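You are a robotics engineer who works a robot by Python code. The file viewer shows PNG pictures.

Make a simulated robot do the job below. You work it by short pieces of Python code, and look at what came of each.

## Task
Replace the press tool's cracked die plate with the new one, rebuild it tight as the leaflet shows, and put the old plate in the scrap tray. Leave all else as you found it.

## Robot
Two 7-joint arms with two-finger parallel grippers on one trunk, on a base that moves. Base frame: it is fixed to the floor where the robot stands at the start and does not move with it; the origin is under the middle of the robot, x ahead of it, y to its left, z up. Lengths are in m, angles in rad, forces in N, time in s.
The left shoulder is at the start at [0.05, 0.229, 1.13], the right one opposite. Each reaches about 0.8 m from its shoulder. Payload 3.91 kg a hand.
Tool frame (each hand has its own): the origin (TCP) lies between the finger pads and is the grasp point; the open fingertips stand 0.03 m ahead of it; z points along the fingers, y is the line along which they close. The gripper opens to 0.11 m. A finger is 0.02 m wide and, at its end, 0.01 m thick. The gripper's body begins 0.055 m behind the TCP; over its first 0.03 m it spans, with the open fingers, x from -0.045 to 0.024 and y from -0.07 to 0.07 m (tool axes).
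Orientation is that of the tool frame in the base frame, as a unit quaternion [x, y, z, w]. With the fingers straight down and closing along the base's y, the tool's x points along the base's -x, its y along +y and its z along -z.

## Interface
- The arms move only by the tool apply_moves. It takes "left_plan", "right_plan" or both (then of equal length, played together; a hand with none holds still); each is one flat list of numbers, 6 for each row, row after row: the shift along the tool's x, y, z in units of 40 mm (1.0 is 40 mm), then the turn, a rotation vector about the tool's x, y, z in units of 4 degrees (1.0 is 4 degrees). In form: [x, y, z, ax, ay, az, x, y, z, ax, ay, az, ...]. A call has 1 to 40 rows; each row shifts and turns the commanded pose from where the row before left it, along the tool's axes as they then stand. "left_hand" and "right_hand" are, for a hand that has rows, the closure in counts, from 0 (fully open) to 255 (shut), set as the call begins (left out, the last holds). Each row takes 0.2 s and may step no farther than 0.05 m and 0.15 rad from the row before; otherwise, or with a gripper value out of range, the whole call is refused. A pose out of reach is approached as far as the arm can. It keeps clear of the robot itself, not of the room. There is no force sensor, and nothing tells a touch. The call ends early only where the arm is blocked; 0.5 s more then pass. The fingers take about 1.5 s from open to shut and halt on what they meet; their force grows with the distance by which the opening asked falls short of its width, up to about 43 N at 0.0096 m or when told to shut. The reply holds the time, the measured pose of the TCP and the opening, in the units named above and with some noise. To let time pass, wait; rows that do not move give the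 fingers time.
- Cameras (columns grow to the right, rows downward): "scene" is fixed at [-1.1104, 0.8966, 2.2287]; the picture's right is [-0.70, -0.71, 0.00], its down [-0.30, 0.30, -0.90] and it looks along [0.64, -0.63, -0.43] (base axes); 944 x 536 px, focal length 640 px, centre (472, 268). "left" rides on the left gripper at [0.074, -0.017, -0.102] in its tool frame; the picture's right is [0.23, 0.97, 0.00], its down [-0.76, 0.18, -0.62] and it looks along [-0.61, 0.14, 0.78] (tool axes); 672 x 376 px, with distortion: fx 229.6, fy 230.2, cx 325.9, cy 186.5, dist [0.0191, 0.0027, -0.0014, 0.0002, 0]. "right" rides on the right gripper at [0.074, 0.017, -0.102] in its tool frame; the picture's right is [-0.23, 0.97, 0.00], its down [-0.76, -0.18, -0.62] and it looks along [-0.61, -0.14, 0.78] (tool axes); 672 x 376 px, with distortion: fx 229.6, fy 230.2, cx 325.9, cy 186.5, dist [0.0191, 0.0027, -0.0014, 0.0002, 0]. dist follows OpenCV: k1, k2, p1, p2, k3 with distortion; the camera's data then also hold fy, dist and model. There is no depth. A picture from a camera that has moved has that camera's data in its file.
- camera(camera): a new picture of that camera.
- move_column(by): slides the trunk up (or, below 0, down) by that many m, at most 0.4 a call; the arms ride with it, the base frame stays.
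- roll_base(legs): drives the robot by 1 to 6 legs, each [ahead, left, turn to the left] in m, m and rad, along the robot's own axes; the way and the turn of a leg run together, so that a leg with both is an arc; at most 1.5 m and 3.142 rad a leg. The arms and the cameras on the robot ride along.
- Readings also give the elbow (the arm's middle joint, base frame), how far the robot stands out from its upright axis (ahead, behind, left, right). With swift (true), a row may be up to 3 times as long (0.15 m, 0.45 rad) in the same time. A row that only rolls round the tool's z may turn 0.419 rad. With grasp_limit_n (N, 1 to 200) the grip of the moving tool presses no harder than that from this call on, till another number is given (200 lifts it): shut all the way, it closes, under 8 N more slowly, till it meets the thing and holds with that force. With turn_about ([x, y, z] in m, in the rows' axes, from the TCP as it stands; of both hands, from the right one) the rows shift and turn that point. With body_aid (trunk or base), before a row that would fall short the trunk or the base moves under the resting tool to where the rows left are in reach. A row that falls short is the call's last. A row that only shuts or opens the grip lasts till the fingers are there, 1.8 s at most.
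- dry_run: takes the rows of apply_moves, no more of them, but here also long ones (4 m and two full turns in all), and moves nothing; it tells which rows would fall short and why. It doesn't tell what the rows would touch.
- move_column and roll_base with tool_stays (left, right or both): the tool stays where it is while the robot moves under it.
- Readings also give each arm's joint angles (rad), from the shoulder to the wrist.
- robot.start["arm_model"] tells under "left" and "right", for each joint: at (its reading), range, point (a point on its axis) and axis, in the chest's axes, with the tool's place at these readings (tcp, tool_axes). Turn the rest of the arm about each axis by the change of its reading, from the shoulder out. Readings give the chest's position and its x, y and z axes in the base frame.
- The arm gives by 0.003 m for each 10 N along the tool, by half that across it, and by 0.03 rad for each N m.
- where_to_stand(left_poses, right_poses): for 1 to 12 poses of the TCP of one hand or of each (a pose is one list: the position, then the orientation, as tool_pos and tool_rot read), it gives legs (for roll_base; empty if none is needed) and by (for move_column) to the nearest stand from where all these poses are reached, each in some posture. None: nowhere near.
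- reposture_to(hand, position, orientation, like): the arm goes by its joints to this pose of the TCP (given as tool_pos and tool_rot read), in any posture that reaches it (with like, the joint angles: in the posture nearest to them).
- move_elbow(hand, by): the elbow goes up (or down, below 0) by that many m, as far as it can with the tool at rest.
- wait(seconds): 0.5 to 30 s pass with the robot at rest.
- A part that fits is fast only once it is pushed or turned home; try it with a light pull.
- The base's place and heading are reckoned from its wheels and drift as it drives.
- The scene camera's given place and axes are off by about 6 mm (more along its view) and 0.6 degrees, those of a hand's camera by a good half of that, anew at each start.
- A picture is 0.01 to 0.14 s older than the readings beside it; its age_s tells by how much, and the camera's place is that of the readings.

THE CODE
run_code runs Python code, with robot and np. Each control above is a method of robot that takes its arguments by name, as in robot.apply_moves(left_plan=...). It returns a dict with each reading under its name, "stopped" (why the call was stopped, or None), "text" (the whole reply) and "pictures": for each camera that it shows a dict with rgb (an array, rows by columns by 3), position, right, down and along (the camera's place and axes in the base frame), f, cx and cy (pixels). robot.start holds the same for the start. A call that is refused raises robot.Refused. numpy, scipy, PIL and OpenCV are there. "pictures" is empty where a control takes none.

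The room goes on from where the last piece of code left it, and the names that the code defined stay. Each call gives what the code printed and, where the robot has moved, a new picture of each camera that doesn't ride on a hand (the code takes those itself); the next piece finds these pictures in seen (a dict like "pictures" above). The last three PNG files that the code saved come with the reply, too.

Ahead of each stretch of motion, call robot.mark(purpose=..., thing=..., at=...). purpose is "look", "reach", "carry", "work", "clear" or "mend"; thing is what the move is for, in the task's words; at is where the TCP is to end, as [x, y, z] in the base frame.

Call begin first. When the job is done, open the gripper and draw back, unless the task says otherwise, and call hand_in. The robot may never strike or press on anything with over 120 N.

Request:
begin()

```text
The code runs in /workdir/runs/start0.
time: 0.0
left_tool_pos: [0.343, 0.4171, 1.0422]
left_tool_rot: [-0.001, 1.0, -0.001, 0.0]
left_opening: 0.1098
left_joint angles: [0.087, 1.936, 0.014, 1.998, 1.944, -1.515, 0.405]
left_elbow: [0.0576, 0.5205, 1.2404]
right_tool_pos: [0.4165, 0.0003, 1.0244]
right_tool_rot: [0.0, 1.0, 0.0, -0.001]
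right_opening: 0.1099
right_joint angles: [1.587, 0.241, -1.323, 1.662, -1.532, 1.82, -1.712]
right_elbow: [0.356, -0.2811, 1.1427]
trunk travel left (down, up): [-0.35, 0.153]
robot x, y, heading: [0.0031, -0.0035, -0.001]
stands out: [0.462, 0.295, 0.588, 0.343]
chest position: [0.0006, 0.0003, 1.1296]
chest axes: [[1.0, 0.0, 0.0], [0.0, 1.0, 0.0], [0.0, 0.0, 1.0]]
at 0 s; pictures: scene
```

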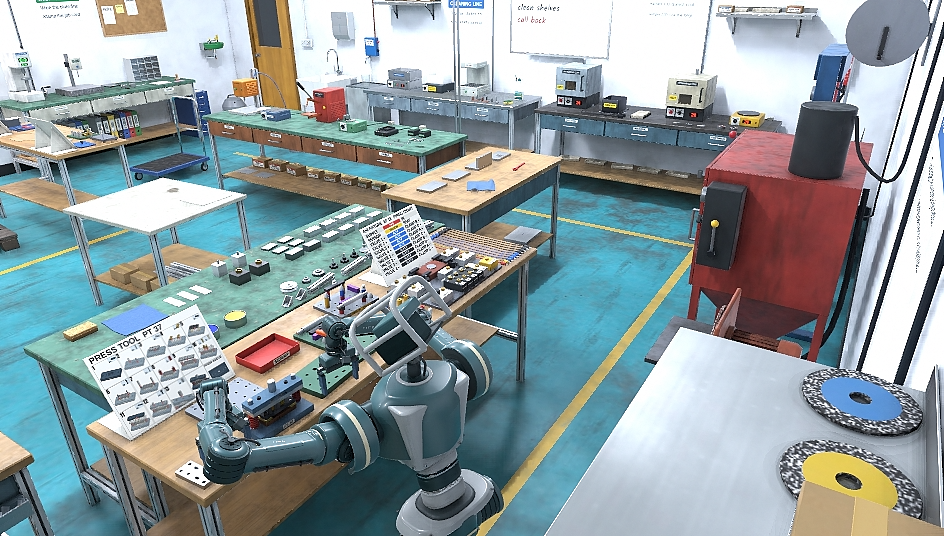

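```python
import numpy as np, cv2
from PIL import Image
print(robot.start.keys())
def save(p,name,scale=1,box=None):
    im=Image.fromarray(p['rgb'])
    if box: im=im.crop(box)
    if scale!=1: im=im.resize((int(im.width*scale),int(im.height*scale)),Image.LANCZOS)
    im.save(name)
L0=robot.camera(camera='left'); R0=robot.camera(camera='right'); 
print(L0.keys()); print(L0['text'])
print({k:v for k,v in L0['pictures']['left'].items() if k!='rgb'})
print({k:v for k,v in R0['pictures']['right'].items() if k!='rgb'})
save(L0['pictures']['left'],'l.png',2); save(R0['pictures']['right'],'r.png',2)
S0=robot.start['pictures']['scene']
save(S0,'s.png',4,(60,190,460,510))
print(robot.start['arm_model'])
```

```text
dict_keys(['stopped', 'text', 'time', 'left_tool_pos', 'left_tool_rot', 'left_opening', 'left_joint angles', 'left_elbow', 'right_tool_pos', 'right_tool_rot', 'right_opening', 'right_joint angles', 'right_elbow', 'trunk travel left (down, up)', 'robot x, y, heading', 'stands out', 'chest position', 'chest axes', 'pictures', 'arm_model'])
dict_keys(['stopped', 'text', 'taken', 'pictures'])
taken
{'position': array([0.2691, 0.3999, 1.1446]), 'right': array([-0.2285,  0.9735,  0.0012]), 'down': array([0.7612, 0.1779, 0.6236]), 'along': array([ 0.6069,  0.1435, -0.7817]), 'f': 229.6, 'cx': 325.9, 'cy': 186.5, 'fy': 230.2, 'dist': array([ 0.0191,  0.0027, -0.0014,  0.0002,  0.    ]), 'model': 'radial', 'age_s': 0.03}
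{'position': array([0.3421, 0.0187, 1.1272]), 'right': array([ 2.271e-01,  9.738e-01, -4.000e-04]), 'down': array([ 0.7613, -0.1773,  0.6236]), 'along': array([ 0.6073, -0.1419, -0.7817]), 'f': 229.6, 'cx': 325.9, 'cy': 186.5, 'fy': 230.2, 'dist': array([ 0.0191,  0.0027, -0.0014,  0.0002,  0.    ]), 'model': 'radial', 'age_s': 0.03}
{'left': {'at': [0.08762, 1.93557, 0.01449, 1.9984, 1.94482, -1.51477, 0.40492], 'range': [[-1.15192, 2.96706], [-0.40143, 2.56563], [-2.56563, 2.56563], [0.03491, 2.51327], [-2.86234, 2.86234], [-2.00713, 2.00713], [-3.00197, 3.00197]], 'point': [[0.05, 0.1646, 0.0], [0.05, 0.229, 0.0], [0.0471, 0.3159, 0.033], [0.0602, 0.5185, 0.1122], [0.1561, 0.4978, 0.1141], [0.3434, 0.4178, 0.1028], [0.3434, 0.4178, 0.0478]], 'axis': [[0.0, -1.0, 0.0], [0.9962, 0.0, 0.0875], [0.0312, -0.9342, -0.3553], [0.0962, 0.3567, -0.9293], [-0.9182, 0.3921, 0.0555], [-0.3928, -0.9196, -0.0003], [-0.0007, -0.0001, 1.0]], 'slides': [False, False, False, False, False, False, False], 'tcp': [0.3435, 0.4178, -0.0872], 'tool_axes': [[-1.0, -0.0014, -0.0007], [-0.0014, 1.0, 0.0001], [0.0007, 0.0001, -1.0]]}, 'right': {'at': [1.58563, 0.24033, -1.32209, 1.66243, -1.5324, 1.82038, -1.71269], 'range': [[-1.15192, 2.96706], [-0.40143, 2.56563], [-2.56563, 2.56563], [0.03491, 2.51327], [-2.86234, 2.86234], [-2.00713, 2.00713], [-3.00197, 3.00197]], 'point': [[0.05, -0.1646, 0.0], [0.05, -0.229, 0.0], [0.1403, -0.2511, 0.0013], [0.3556, -0.2839, 0.0095], [0.3885, -0.1949, 0.0339], [0.4165, 0.0008, 0.0844], [0.4165, 0.0008, 0.0294]], 'axis': [[0.0, -1.0, 0.0], [0.0149, 0.0, -0.9999], [0.9712, -0.2379, 0.0145], [-0.073, -0.239, 0.9683], [0.1372, 0.9592, 0.2472], [-0.9899, 0.1416, -0.0001], [0.0001, 0.0001, -1.0]], 'slides': [False, False, False, False, False, False, False], 'tcp':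 [0.4165, 0.0008, -0.1056], 'tool_axes': [[-1.0, 0.0001, -0.0001], [0.0001, 1.0, 0.0001], [0.0001, 0.0001, -1.0]]}}
at 0 s; pictures: l.png, r.png, s.png
```

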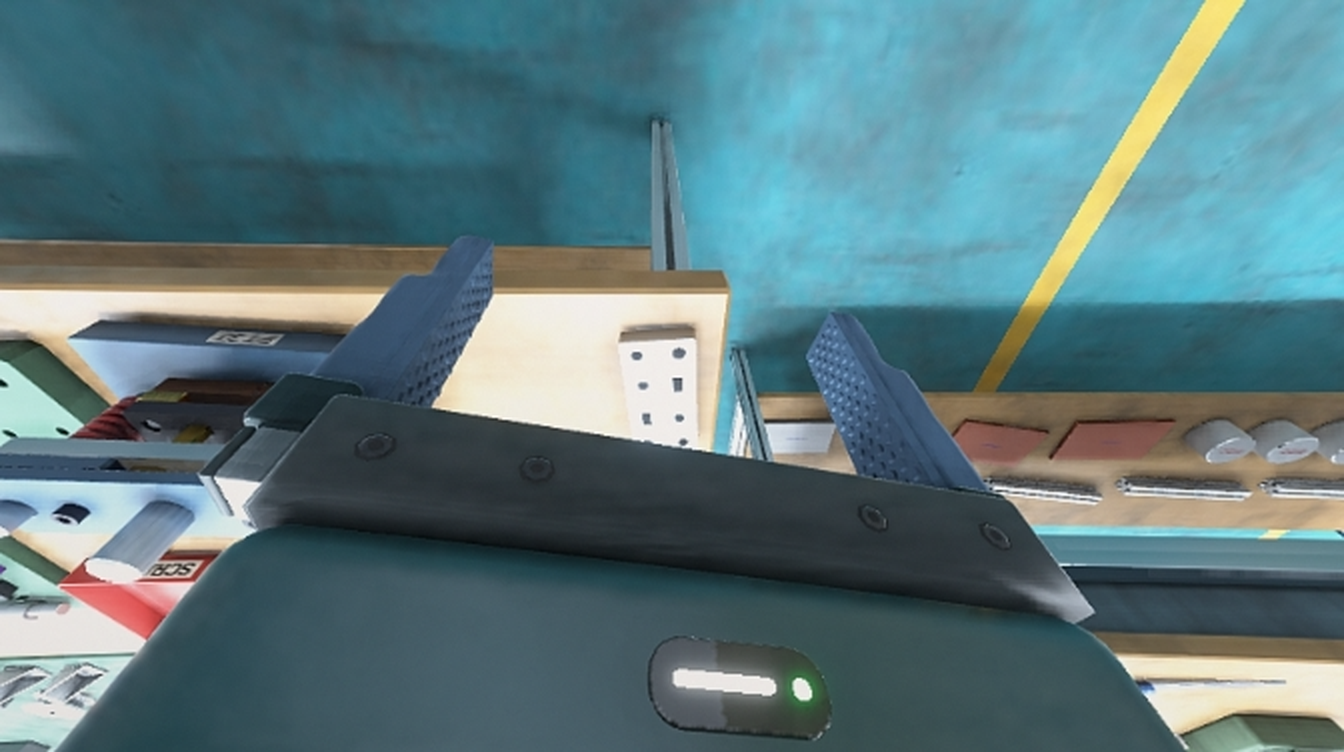

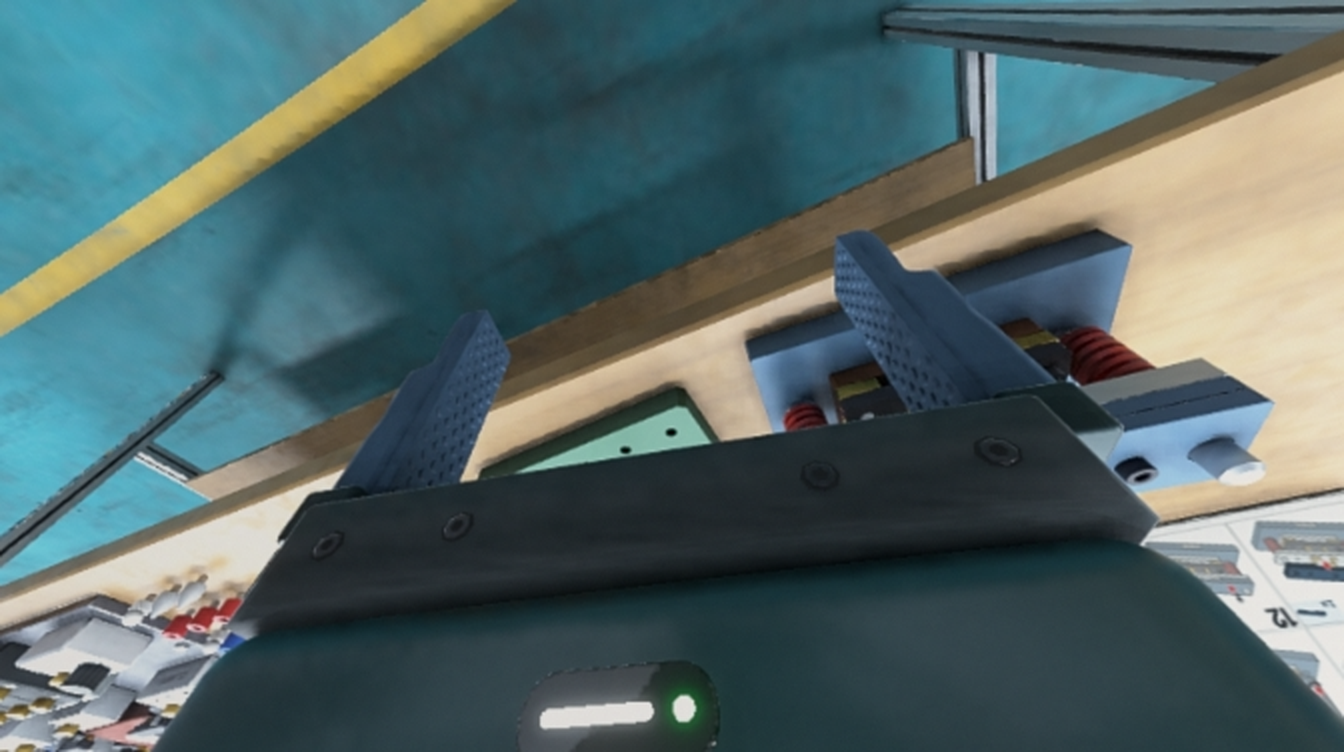

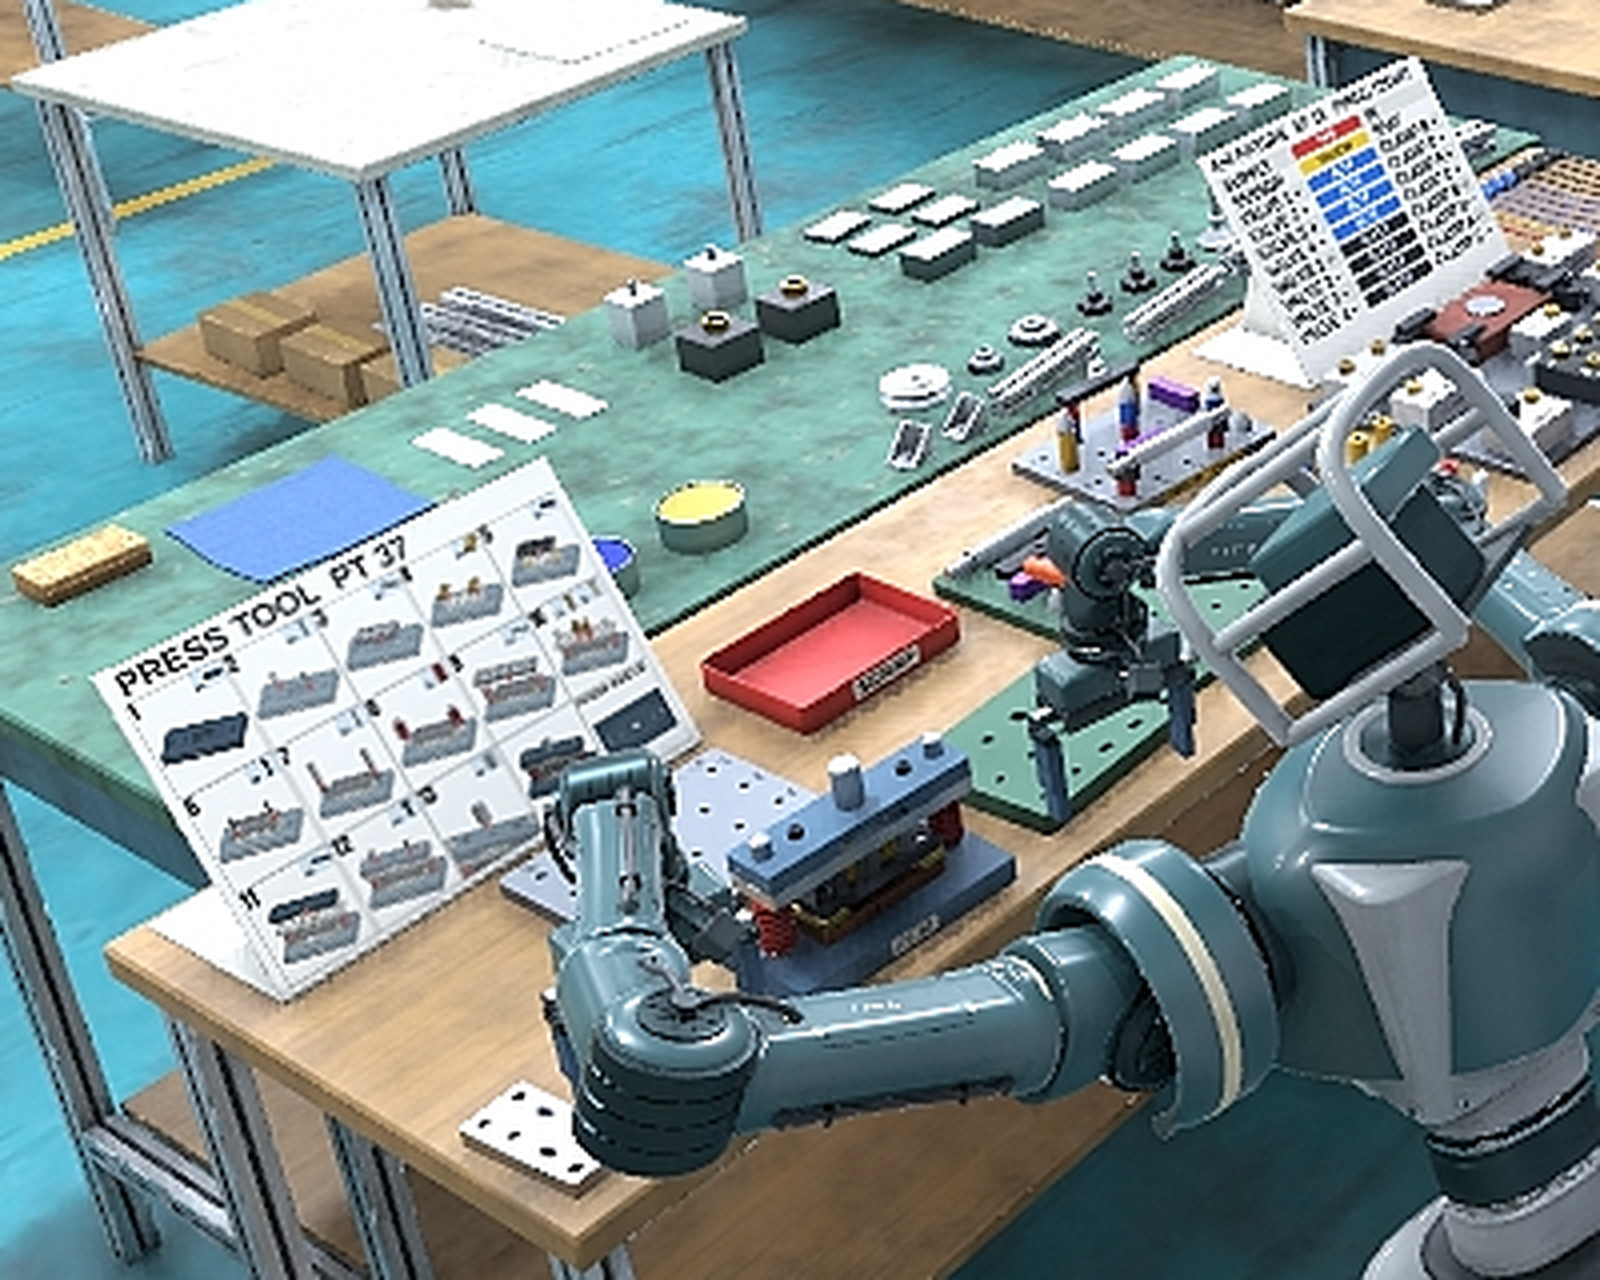

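```python
from scipy.spatial.transform import Rotation as Rot
def ray(p,u,v):
    fx=p['f']; fy=p.get('fy',fx)
    if 'dist' in p:
        K=np.array([[fx,0,p['cx']],[0,fy,p['cy']],[0,0,1]])
        x,y=cv2.undistortPoints(np.array([[[u,v]]],float),K,np.array(p['dist'])).ravel()
    else: x,y=(u-p['cx'])/fx,(v-p['cy'])/fy
    d=np.array(p['right'])*x+np.array(p['down'])*y+np.array(p['along'])
    return np.array(p['position']),d/np.linalg.norm(d)
def onz(p,u,v,z):
    o,d=ray(p,u,v); return o+d*(z-o[2])/d[2]
def proj(p,X):
    X=np.atleast_2d(np.array(X,float))-p['position']
    c=np.stack([X@p['right'],X@p['down'],X@p['along']],1)
    x,y=c[:,0]/c[:,2],c[:,1]/c[:,2]
    if 'dist' in p:
        k1,k2,p1,p2,k3=p['dist']; r2=x*x+y*y; s=1+k1*r2+k2*r2**2+k3*r2**3
        x,y=x*s+2*p1*x*y+p2*(r2+2*x*x), y*s+p1*(r2+2*y*y)+2*p2*x*y
    return np.stack([p['f']*x+p['cx'],p.get('fy',p['f'])*y+p['cy']],1)
def tri(obs):
    A=np.zeros((3,3));b=np.zeros(3);rs=[]
    for p,u,v in obs:
        o,d=ray(p,u,v);M=np.eye(3)-np.outer(d,d);A+=M;b+=M@o;rs.append((o,M))
    X=np.linalg.solve(A,b); return X,[float(np.linalg.norm(M@(X-o))) for o,M in rs]
np.set_printoptions(precision=4,suppress=True,linewidth=150)
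ims=[robot.camera(camera='scene')['pictures']['scene'] for i in range(8)]
S=dict(ims[0]); S['rgb']=np.mean([i['rgb'].astype(float) for i in ims],0).astype(np.uint8)
save(S,'a.png',9,(78,298,243,448)); save(S,'b.png',8,(225,270,405,445))
l=L0['pictures']['left']; r=R0['pictures']['right']
print('table corner',tri([(S,60+578/4,190+1243/4),(l,730/2,290/2)]))
print('base corner',tri([(S,60+1015/4,190+855/4),(l,68/2,338/2),(r,750/2,357/2)]))
print('shank top',tri([(S,60+845/4,190+762/4),(l,110/2,570/2)]))
```

```text
table corner (array([0.4056, 0.4859, 0.8479]), [0.007797576690538848, 0.007797576690538805])
base corner (array([0.5458, 0.038 , 0.8668]), [0.008340508339332874, 0.005047635727998935, 0.0041032922882047905])
shank top (array([0.6007, 0.1445, 0.9939]), [0.0049331665555227494, 0.00493316655552242])
at 0 s; pictures: a.png, b.png
```

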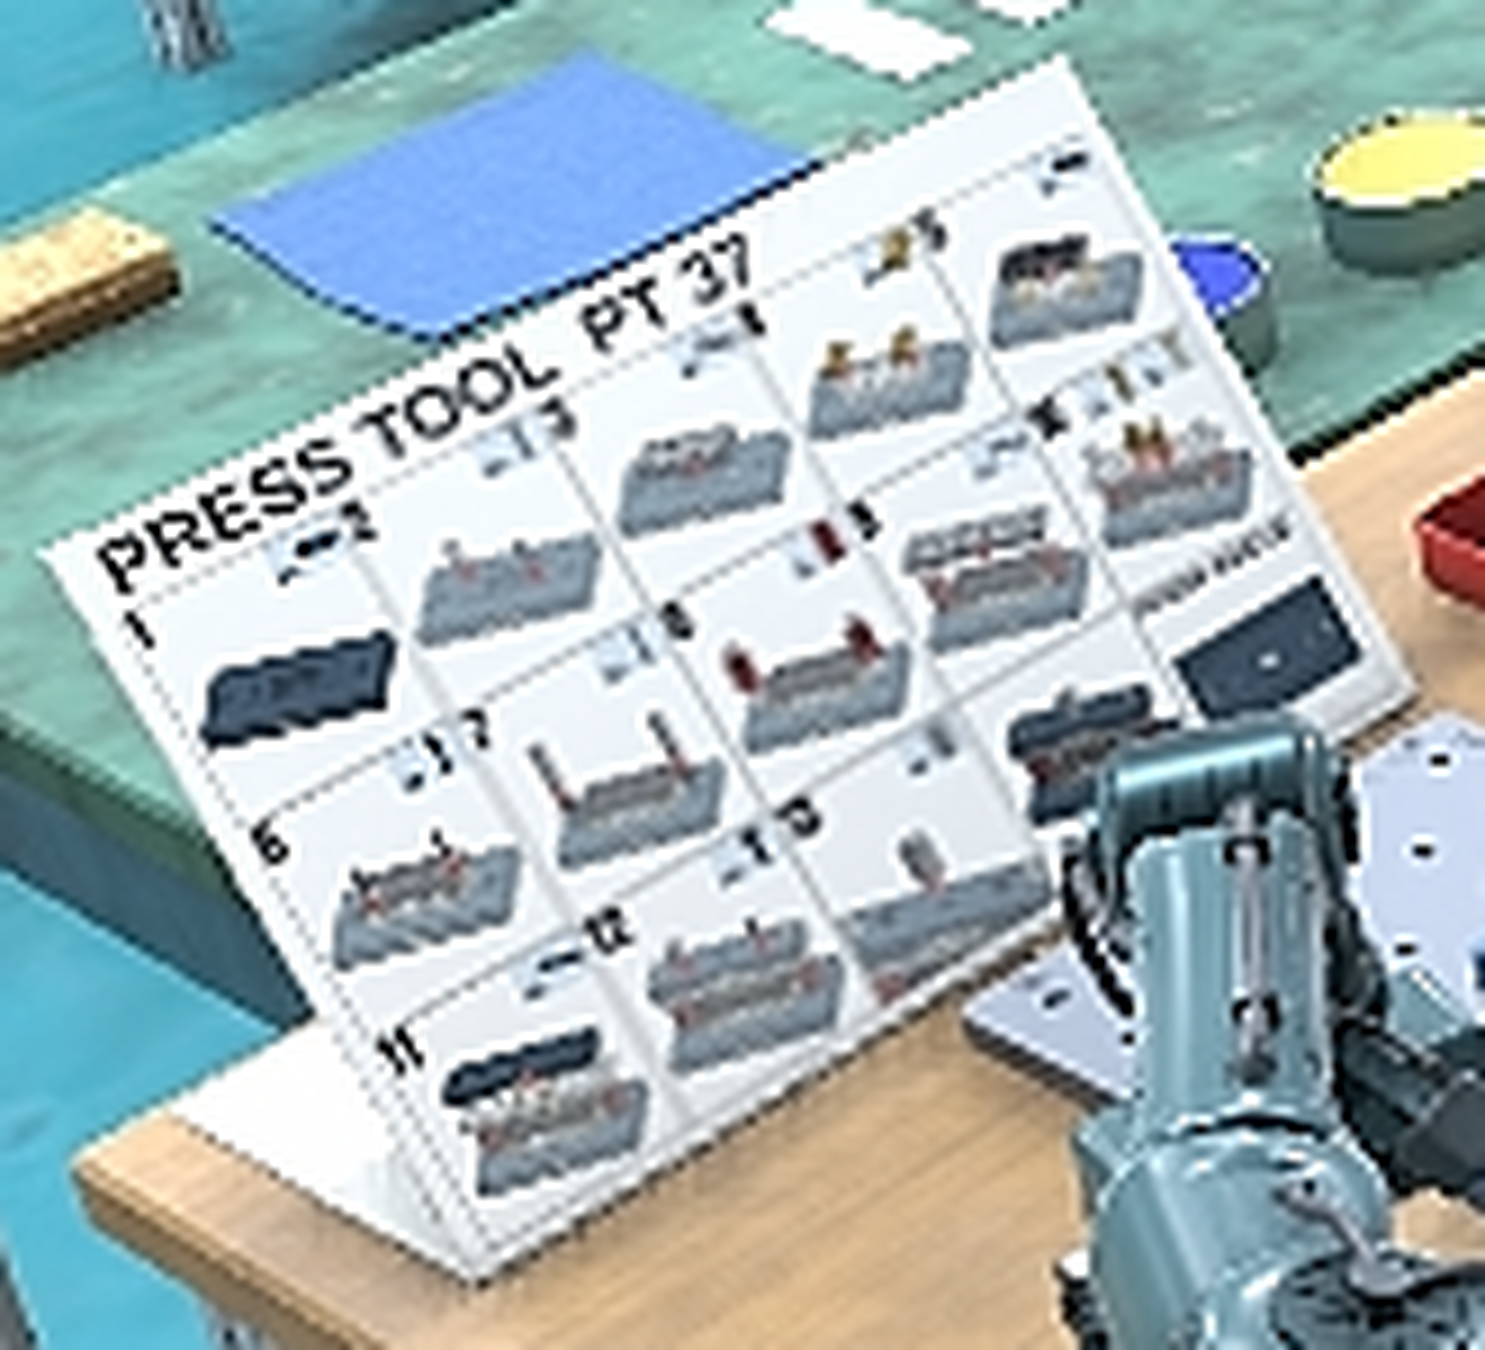

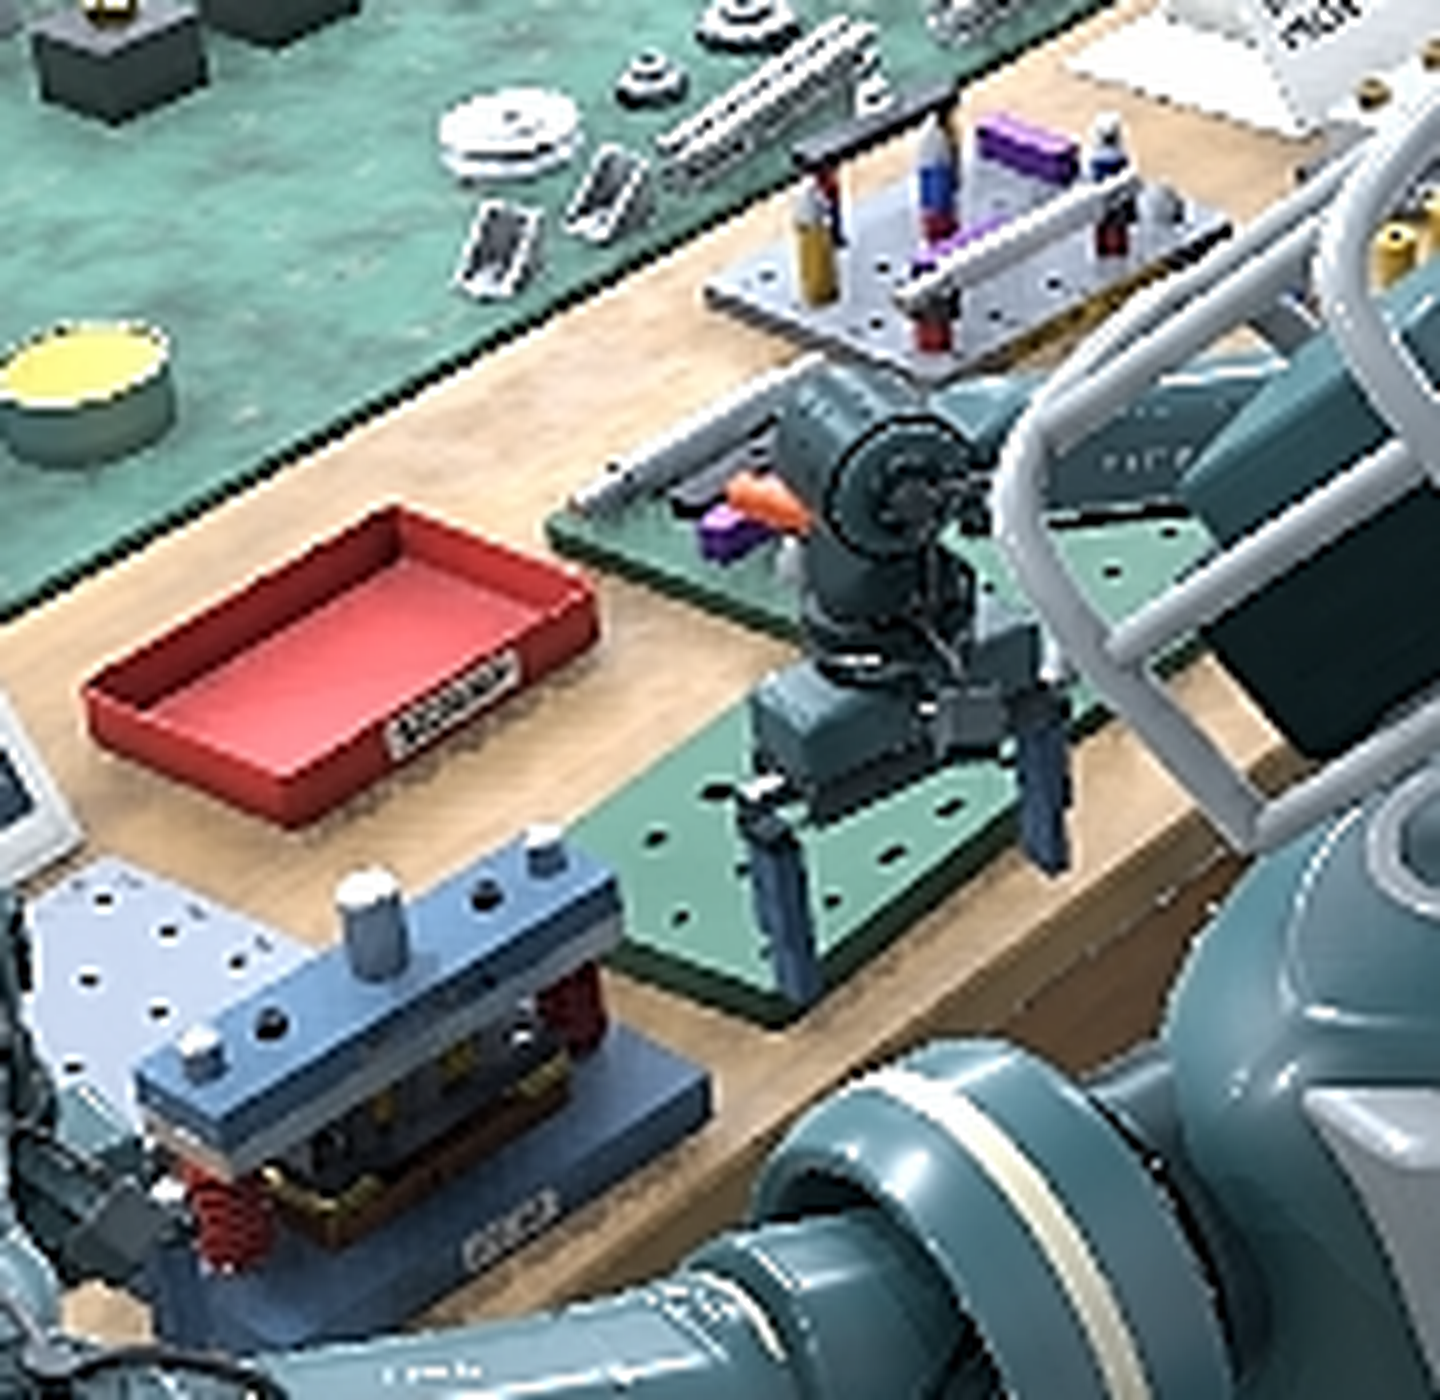

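```python
def A(u,v): return 78+u/9-0.5,298+v/9-0.5
def B(u,v): return 225+u/8-0.5,270+v/8-0.5
def C(u,v): return 60+u/4-0.5,190+v/4-0.5
zt=0.848
for n,uv,z in [('leaf BL',A(478,1285),zt),('leaf BR',A(1415,697),zt),('table FL',C(578,1243),zt),('table BL',A(72,1165),zt),('table front',B(1280,745),zt),
 ('tray1',B(290,828),zt),('tray2',B(598,635),zt),('tray3',B(85,740),zt),('green near',B(785,1030),zt),('green',B(595,968),zt),('green2',B(545,545),zt),
 ('greyplate L',A(965,1035),zt),('greyplate far',B(100,857),zt+.012),('new1',C(462,1130),zt+.01),('new2',C(520,1080),zt+.01),('new3',C(575,1185),zt+.01),
 ('base R',B(712,1118),zt),('pillarL',B(197,1035),.975),('pillarR',B(543,833),.975),('shank',B(370,885),.995)]:
    print(n,onz(S,*uv,z))
for uv in [(730,290),(0,287),(619,341),(696,338),(68,338)]: print('L',uv,onz(l,uv[0]/2,uv[1]/2,zt))
for uv in [(1344,55),(505,395),(750,340),(1100,230),(680,388),(480,468)]: print('R',uv,onz(r,uv[0]/2,uv[1]/2,zt))
```

```text
leaf BL [0.8142 0.5402 0.848 ]
leaf BR [0.9227 0.134  0.848 ]
table FL [0.3993 0.4825 0.848 ]
table BL [0.9879 0.6229 0.848 ]
table front [ 0.5962 -0.3136  0.848 ]
tray1 [0.8662 0.0588 0.848 ]
tray2 [ 0.9122 -0.1318  0.848 ]
tray3 [1.0031 0.0931 0.848 ]
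green near [ 0.5707 -0.021   0.848 ]
green [0.6697 0.0147 0.848 ]
green2 [ 1.0063 -0.1574  0.848 ]
greyplate L [0.8329 0.3581 0.848 ]
greyplate far [0.8891 0.1396 0.86  ]
new1 [0.5586 0.4989 0.858 ]
new2 [0.5812 0.4457 0.858 ]
new3 [0.4445 0.4629 0.858 ]
base R [0.5396 0.0354 0.848 ]
pillarL [0.5783 0.2325 0.975 ]
pillarR [0.6057 0.0612 0.975 ]
shank [0.5952 0.1445 0.995 ]
L (730, 290) [0.4122 0.4918 0.848 ]
L (0, 287) [ 0.5292 -0.0019  0.848 ]
L (619, 341) [0.4741 0.4221 0.848 ]
L (696, 338) [0.4577 0.4799 0.848 ]
L (68, 338) [0.5677 0.0181 0.848 ]
R (1344, 55) [0.4451 0.3371 0.848 ]
R (505, 395) [ 0.5543 -0.1526  0.848 ]
R (750, 340) [0.5453 0.0453 0.848 ]
R (1100, 230) [0.5129 0.2605 0.848 ]
R (680, 388) [ 0.579  -0.0135  0.848 ]
R (480, 468) [ 0.6326 -0.2129  0.848 ]
at 0 s; pictures: none, as the robot has not moved
```

```python
th=np.radians(13.4)
def uv(P): return np.array([P[0]*np.cos(th)+P[1]*np.sin(th),-P[0]*np.sin(th)+P[1]*np.cos(th),P[2]])
print('leg foot',uv(onz(l,660/2,118/2,0)),uv(onz(r,884/2,20/2,0)))
print('shelf corner',tri([(l,650/2,248/2),(r,972/2,138/2)]), uv(tri([(l,650/2,248/2),(r,972/2,138/2)])[0]))
print('leg2',uv(onz(r,220/2,374/2,0)))
q=[0,1,0,0]
for P in [(0.595,0.146,0.9),(0.8,0.25,0.9),(0.87,0.25,0.9),(0.93,0.25,0.9),(1.0,0.25,0.9)]:
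    try: print(P,robot.where_to_stand(left_poses=[list(P)+q])['text'])
    except Exception as e: print(e)
try: print(robot.where_to_stand(left_poses=[[0.595,0.146,0.9]+q,[0.85,0.25,0.9]+q,[0.51,0.46,0.87]+q],right_poses=[[0.595,0.146,0.9]+q,[0.62,-0.1,0.9]+q,[0.9,-0.02,0.9]+q])['text'])
except Exception as e: print(e)
save(S,'a.png',4,(330,360,560,536))
```

```text
leg foot [0.5523 0.3454 0.    ] [0.5662 0.3237 0.    ]
shelf corner (array([0.6276, 0.4814, 0.3017]), [0.0022168721113474924, 0.002216872111347749]) [0.7221 0.3229 0.3017]
leg2 [ 0.5506 -1.6617  0.    ]
(0.595, 0.146, 0.9) legs: [[0.075, 0.0, 0.0]]
by: 0.0
(0.8, 0.25, 0.9) legs: [[0.3, 0.0, 0.0]]
by: 0.0
(0.87, 0.25, 0.9) legs: [[0.375, -0.075, 0.0]]
by: 0.0
(0.93, 0.25, 0.9) legs: [[0.3, 0.0, 0.0], [0.0, 0.0, -0.524]]
by: 0.0
(1.0, 0.25, 0.9) legs: [[0.3, 0.0, 0.0], [0.0, 0.0, -1.047]]
by: 0.0
legs: [[0.375, -0.075, 0.0], [0.0, 0.0, 0.262]]
by: 0.0
at 0 s; pictures: scene, a.png
```

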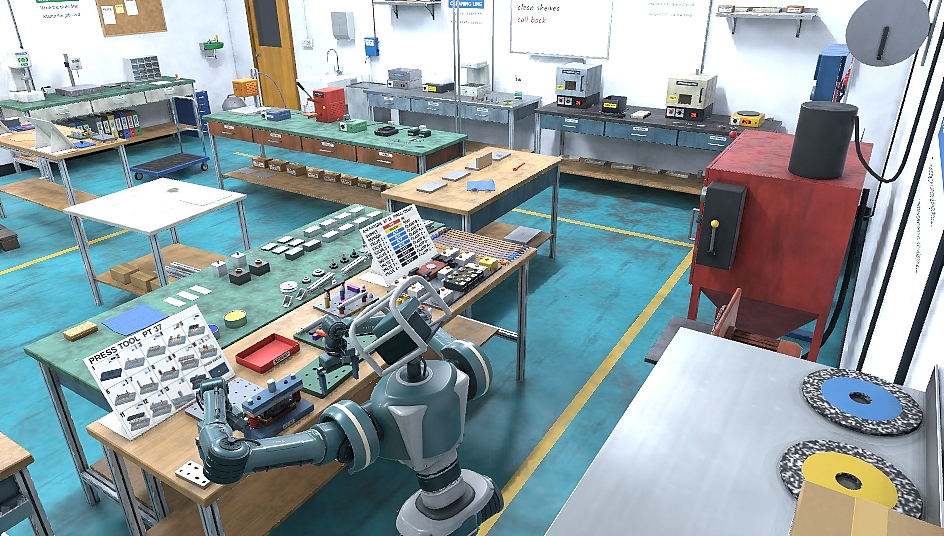

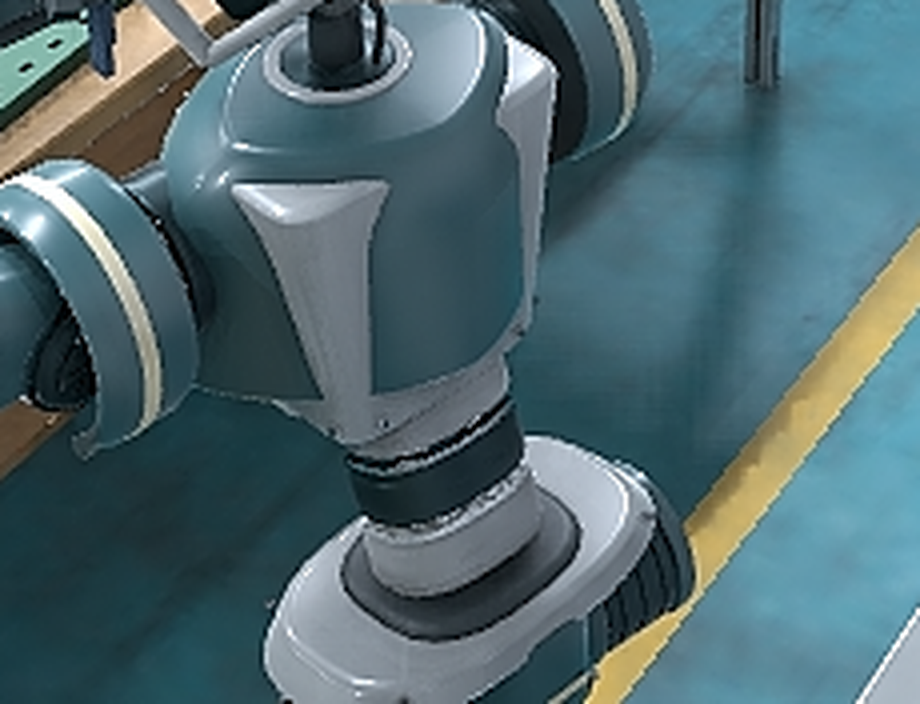

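```python
BL=onz(S,*A(478,1285),zt);BR=onz(S,*A(1415,697),zt)
e=(BL-BR)/np.linalg.norm(BL-BR)
def onplane(p,u,v,P0,n):
    o,d=ray(p,u,v); return o+d*((P0-o)@n)/(d@n)
TL=onplane(S,*A(42,548),BL,e);TR=onplane(S,*A(1060,55),BR,e)
print([uv(x) for x in (BL,BR,TL,TR)],np.linalg.norm(TL-BL),np.linalg.norm(TR-BR))
for uvv in [(265,650),(330,520),(530,437),(695,590)]: print(uv(onz(S,330+uvv[0]/4,360+uvv[1]/4,0.3)))
AM=robot.start['arm_model']
def fk(h,q):
    m=AM[h];Rm=np.eye(3);t=np.zeros(3);pts=[]
    for i in range(7):
        a=np.array(m['axis'][i]);a=a/np.linalg.norm(a);p=np.array(m['point'][i]);pts.append(Rm@p+t)
        Ri=Rot.from_rotvec(a*(q[i]-m['at'][i])).as_matrix()
        t=Rm@(p-Ri@p)+t;Rm=Rm@Ri
    return Rm@np.array(m['tcp'])+t,Rm@np.array(m['tool_axes']).T,pts
print(fk('left',robot.start['left_joint angles'])[0])
import inspect
print([x for x in dir(robot) if not x.startswith('_')])
for f in ['apply_moves','dry_run','roll_base','mark','wait']:
    try: print(f,inspect.signature(getattr(robot,f)),getattr(robot,f).__doc__)
    except Exception as ex: print(ex)
print(robot.dry_run(left_plan=[0,0,-1,0,0,0]))
```

```text
[array([0.9172, 0.3368, 0.848 ]), array([ 0.9287, -0.0835,  0.848 ]), array([1.0669, 0.3409, 1.1101]), array([ 1.0771, -0.0794,  1.1092])] 0.3018831820397554 0.3004460677744203
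[ 0.3253 -0.2391  0.3   ]
[ 0.3734 -0.4068  0.3   ]
[ 0.2651 -0.6141  0.3   ]
[ 0.0132 -0.5225  0.3   ]
[ 0.3435  0.4182 -0.0874]
['Refused', 'start']
apply_moves (**given) None
dry_run (**given) None
roll_base (**given) None
mark (**given) None
wait (**given) None
{'stopped': None, 'text': 'every row is in reach', 'every row is in reach': '', 'pictures': {}}
at 0 s; pictures: scene
```

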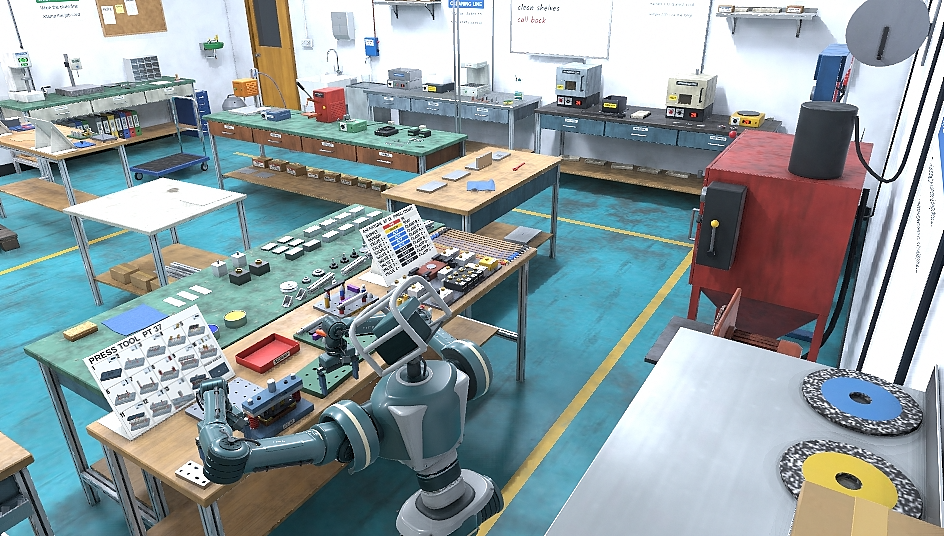

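```python
import time, pickle
RD=np.diag([-1.,1,-1])
def ori(yaw=0,pitch=0,roll=0,side=0):
    # degrees; pitch>0 tips the fingers forward, roll about tool z
    return Rot.from_euler('z',yaw,degrees=True).as_matrix()@Rot.from_euler('x',side,degrees=True).as_matrix()@Rot.from_euler('y',-pitch,degrees=True).as_matrix()@RD@Rot.from_euler('z',roll,degrees=True).as_matrix()
ST=dict(robot.start); CMD={}
def meas(h,s=None):
    s=s or ST; return np.array(s[h+'_tool_pos'],float),Rot.from_quat(s[h+'_tool_rot']).as_matrix()
def sync(h): CMD[h]=meas(h)
sync('left');sync('right')
def path(start,wps,v=0.04,w=0.13,blend=0.03,n=None,ease=True):
    P=[start[0]]+[np.array(x[0],float) for x in wps]; Rs=[start[1]]
    for x in wps: Rs.append(Rs[-1] if x[1] is None else x[1])
    def pose(s):
        i=min(int(s),len(P)-2);f=s-i
        return P[i]+(P[i+1]-P[i])*f, Rs[i]@Rot.from_rotvec(Rot.from_matrix(Rs[i].T@Rs[i+1]).as_rotvec()*f).as_matrix()
    ss=np.linspace(0,len(P)-1,(len(P)-1)*200+1); pp=[];rr=[];vv=[]
    Ls=[np.linalg.norm(P[i+1]-P[i]) for i in range(len(P)-1)]
    for s in ss:
        p,Rm=pose(s); k=int(round(s)); i=min(int(s),len(P)-2)
        if 0<k<len(P)-1 and blend>0 and Ls[k-1]>1e-6 and Ls[k]>1e-6:
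            b=min(blend,Ls[k-1]/2,Ls[k]/2); d=(s-k)*(Ls[k-1] if s<k else Ls[k])
            if abs(d)<b:
                t=(d+b)/(2*b);a=P[k]+(P[k-1]-P[k])*b/Ls[k-1];c=P[k]+(P[k+1]-P[k])*b/Ls[k]
                p=(1-t)**2*a+2*t*(1-t)*P[k]+t*t*c
        pp.append(p);rr.append(Rm);vv.append(wps[i][2] if len(wps[i])>2 else v)
    pp=np.array(pp);RR=Rot.from_matrix(np.array(rr))
    c=np.maximum(np.linalg.norm(np.diff(pp,axis=0),axis=1)/np.array(vv[:-1]),(RR[:-1].inv()*RR[1:]).magnitude()/w)
    c=np.r_[0,np.cumsum(c)]; T=c[-1]
    if n is None: n=max(1,int(np.ceil(T+(1 if ease and T>1 else 0))))
    wt=np.ones(n)
    if ease and n>2: wt[0]=wt[-1]=0.5
    out=[]
    for t in np.cumsum(wt)/wt.sum()*T:
        f=np.interp(t,c,np.arange(len(c))) if T>0 else len(c)-1; i=min(int(f),len(c)-2); f-=i
        out.append((pp[i]*(1-f)+pp[i+1]*f, rr[i]@Rot.from_rotvec((RR[i].inv()*RR[i+1]).as_rotvec()*f).as_matrix()))
    out[-1]=(P[-1],Rs[-1]); return out
def rows(start,poses):
    p,Rm=start;o=[]
    for q,Q in poses:
        o+=list(Rm.T@(q-p)/0.04)+list(np.degrees(Rot.from_matrix(Rm.T@Q).as_rotvec())/4);p,Rm=q,Q
    return [float(x) for x in o]
def upd(res):
    for k,x in res.items():
        if k!='pictures': ST[k]=x
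    if res.get('stopped'): print('STOPPED:',res['stopped'])
    return res
def show(h):
    p,Rm=meas(h);c,Cm=CMD[h]
    print(h,'t=%.1f'%ST['time'],'pos',p,'err mm',((p-c)*1000).round(1),'rot err deg',np.degrees(Rot.from_matrix(Rm@Cm.T).as_rotvec()).round(2),'open',ST[h+'_opening'],'q',np.round(ST[h+'_joint angles'],2))
def cnt(o): return int(np.clip(round(255*(1-o/0.11)),0,255))
def play(PL,grip={},dry=False,quiet=False,**kw):
    n=max(len(x) for x in PL.values())
    PL={h:list(x)+[x[-1]]*(n-len(x)) for h,x in PL.items()}
    if dry:
        t=robot.dry_run(**{h+'_plan':rows(CMD[h],x) for h,x in PL.items()})['text'];print(n,'rows:',t);return
    for i in range(0,n,40):
        a={h+'_plan':rows(CMD[h],x[i:i+40]) for h,x in PL.items()}
        for h,g in grip.items(): a[h+'_hand']=g
        res=upd(robot.apply_moves(**a,**kw))
        for h,x in PL.items(): CMD[h]=x[i:i+40][-1]
        if res.get('stopped'): print(res['text']);break
    if not quiet:
        for h in PL: show(h)
    return res
def go(L=None,R=None,gl=None,gr=None,dry=False,v=0.04,w=0.13,blend=0.03,quiet=False,**kw):
    W={h:x for h,x in (('left',L),('right',R)) if x is not None}
    n=max(len(path(CMD[h],x,v,w,blend)) for h,x in W.items())
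    PL={h:path(CMD[h],x,v,w,blend,n=n) for h,x in W.items()}
    return play(PL,{h:g for h,g in (('left',gl),('right',gr)) if g is not None},dry,quiet,**kw)
PICS={}
def snap(h,name,n=3):
    ps=[robot.camera(camera=h)['pictures'][h] for i in range(n)]
    p=dict(ps[-1]);p['rgb']=np.mean([i['rgb'].astype(float) for i in ps],0).round().astype(np.uint8)
    for k in ('position','right','down','along'): p[k]=np.mean([i[k] for i in ps],0)
    p['cam']=h
    if h!='scene': p['tool']=meas(h)
    PICS[name]=p;return p
def xy(u,v,z): return np.array([u*np.cos(th)-v*np.sin(th),u*np.sin(th)+v*np.cos(th),z])
Lw=[([0.36,0.25,1.10],ori(0,5))];Rw=[([0.32,-0.17,1.10],ori(0,5))]
go(Lw,Rw,dry=True)
robot.mark(purpose='reach',thing='press tool',at=[0.32,-0.17,1.10])
go(Lw,Rw)
robot.mark(purpose='reach',thing='press tool',at=[float(x) for x in xy(0.58,-0.18,1.10)])
res=upd(robot.roll_base(legs=[[0.2595,0.0206,0.234]]));print(res['text'])
sync('left');sync('right')
save(snap('left','l1'),'l.png',2);save(snap('right','r1'),'r.png',2)
```

```text
7 rows: every row is in reach
left t=1.9 pos [0.3606 0.2511 1.0989] err mm [ 0.6  1.1 -1.1] rot err deg [ 0.13  0.07 -0.34] open 0.1098 q [-0.25  2.34  0.53  2.11  2.24 -1.28  0.78]
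right t=1.9 pos [ 0.3201 -0.1693  1.0969] err mm [ 0.1  0.7 -3.1] rot err deg [ 0.22 -0.16  0.12] open 0.1099 q [ 1.85  0.87 -1.27  2.23 -1.18  1.83 -1.7 ]
time: 4.1
left_tool_pos: [0.5525, 0.3825, 1.0993]
left_tool_rot: [-0.117, 0.992, 0.007, 0.041]
left_opening: 0.1098
left_joint angles: [-0.244, 2.339, 0.531, 2.115, 2.241, -1.285, 0.775]
left_elbow: [0.2731, 0.5109, 1.3394]
right_tool_pos: [0.6137, -0.0366, 1.0975]
right_tool_rot: [-0.12, 0.992, 0.007, 0.043]
right_opening: 0.1099
right_joint angles: [1.854, 0.864, -1.271, 2.232, -1.183, 1.834, -1.702]
right_elbow: [0.6166, -0.3231, 1.197]
trunk travel left (down, up): [-0.351, 0.152]
robot x, y, heading: [0.2655, 0.0539, 0.24]
stands out: [0.4, 0.295, 0.518, 0.518]
chest position: [0.2629, 0.051, 1.1302]
chest axes: [[0.9712, 0.2381, -0.0002], [-0.2381, 0.9712, 0.0], [0.0002, 0.0, 1.0]]
at 4 s; pictures: scene, l.png, r.png
```

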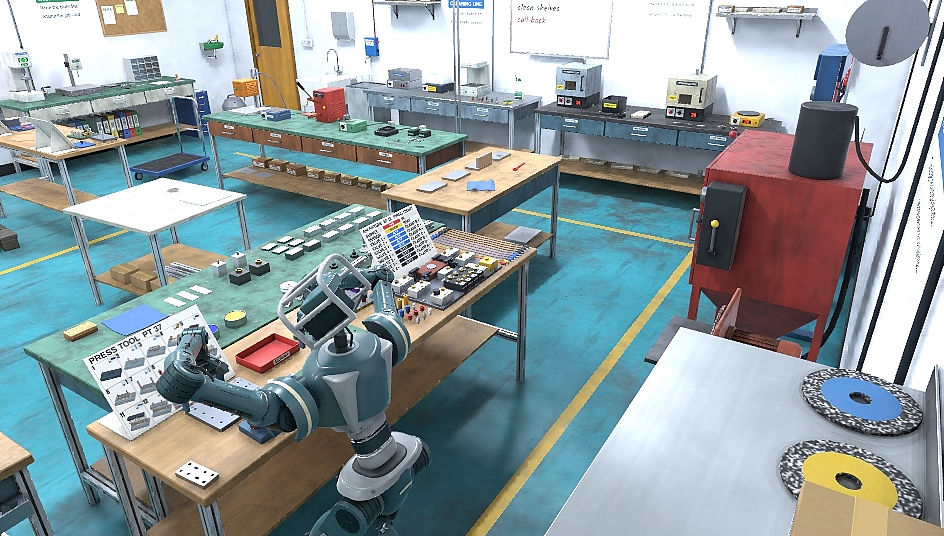

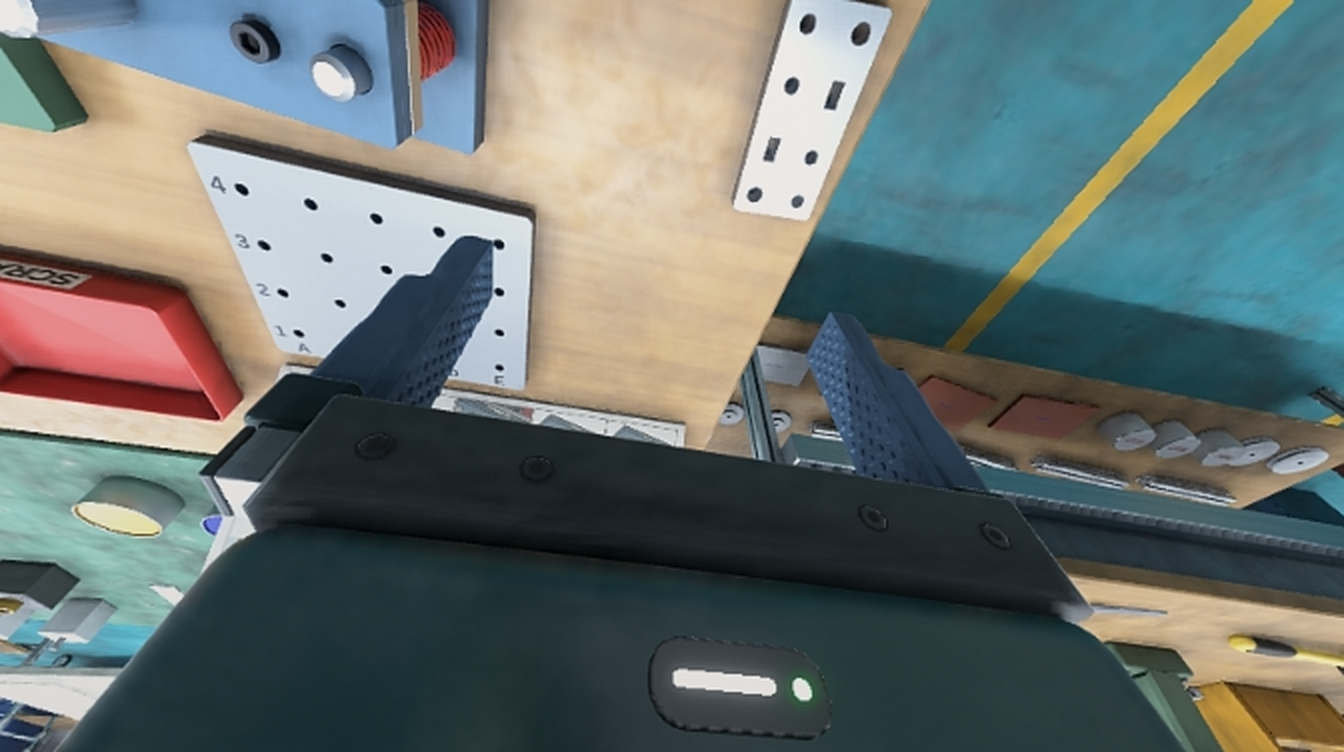

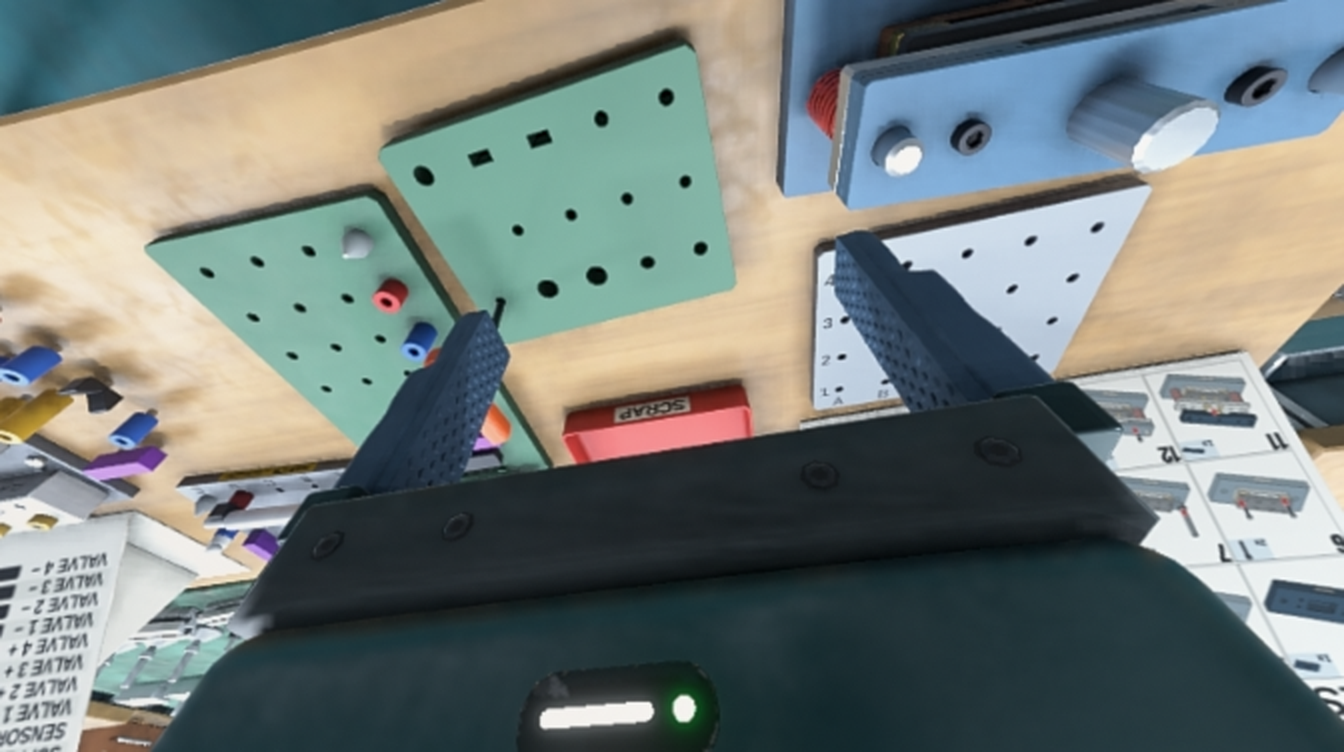

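```python
l1,r1=PICS['l1'],PICS['r1']
def H2(u,v): return u/2-0.25,v/2-0.25
for n,a,b in [('leaf',(685,423),(1247,352)),('A4',(241,189),None),('E4',(499,244),(1097,227)),('E3',(499,292),(1073,278)),('E2',(499,332),(1052,321)),('D4',(439,232),(1031,241)),('C4',(376,218),(967,254)),('A2',(283,293),(841,357)),('A1',(299,333),(839,389)),('screwL',(252,41),(1262,86)),('greenc',(52,131),(737,286))]:
    if b: X,e=tri([(l1,*H2(*a)),(r1,*H2(*b))]);print(n,uv(X),np.round(e,4))
TH=13.4
def leafpose(s,v=0.129,d=0.19,pitch=40):
    c=np.array([0.923+0.496*s,v,0.848+0.868*s])+d*np.array([-0.868,0,0.496])
    Rm=ori(TH,pitch); return xy(*c)-Rm@np.array([0.074,-0.017,-0.102]),Rm
for s in (0.06,0.15,0.23): print(uv(leafpose(s)[0]))
go(L=[leafpose(0.23),leafpose(0.06)],dry=True)
```

```text
leaf [0.9341 0.3504 0.8487] [0.003 0.003]
E4 [0.7449 0.1432 0.861 ] [0.0004 0.0004]
E3 [0.7907 0.1433 0.8612] [0.0005 0.0005]
E2 [0.8364 0.1432 0.8606] [0.0009 0.0009]
D4 [0.7454 0.098  0.8613] [0.0002 0.0002]
C4 [0.7457 0.0522 0.8607] [0.0003 0.0003]
A2 [ 0.8392 -0.0394  0.8581] [0.0001 0.0001]
A1 [ 0.8847 -0.0389  0.8581] [0.0002 0.0002]
screwL [0.6121 0.0778 0.9738] [0.0003 0.0003]
greenc [ 0.7282 -0.1321  0.8693] [0.0018 0.0018]
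[0.9101 0.146  0.9637]
[0.9547 0.146  1.0419]
[0.9944 0.146  1.1113]
15 rows: left hand would fall short: row 8, 9, 10 (row 8: joint 1, 2 at its end (1 is at the shoulder); short by 0.022 m and 0.035 rad; another posture of the arm reaches the last pose; with body_aid the robot looks for a place from which the rows are in reach)
at 4 s; pictures: scene
```

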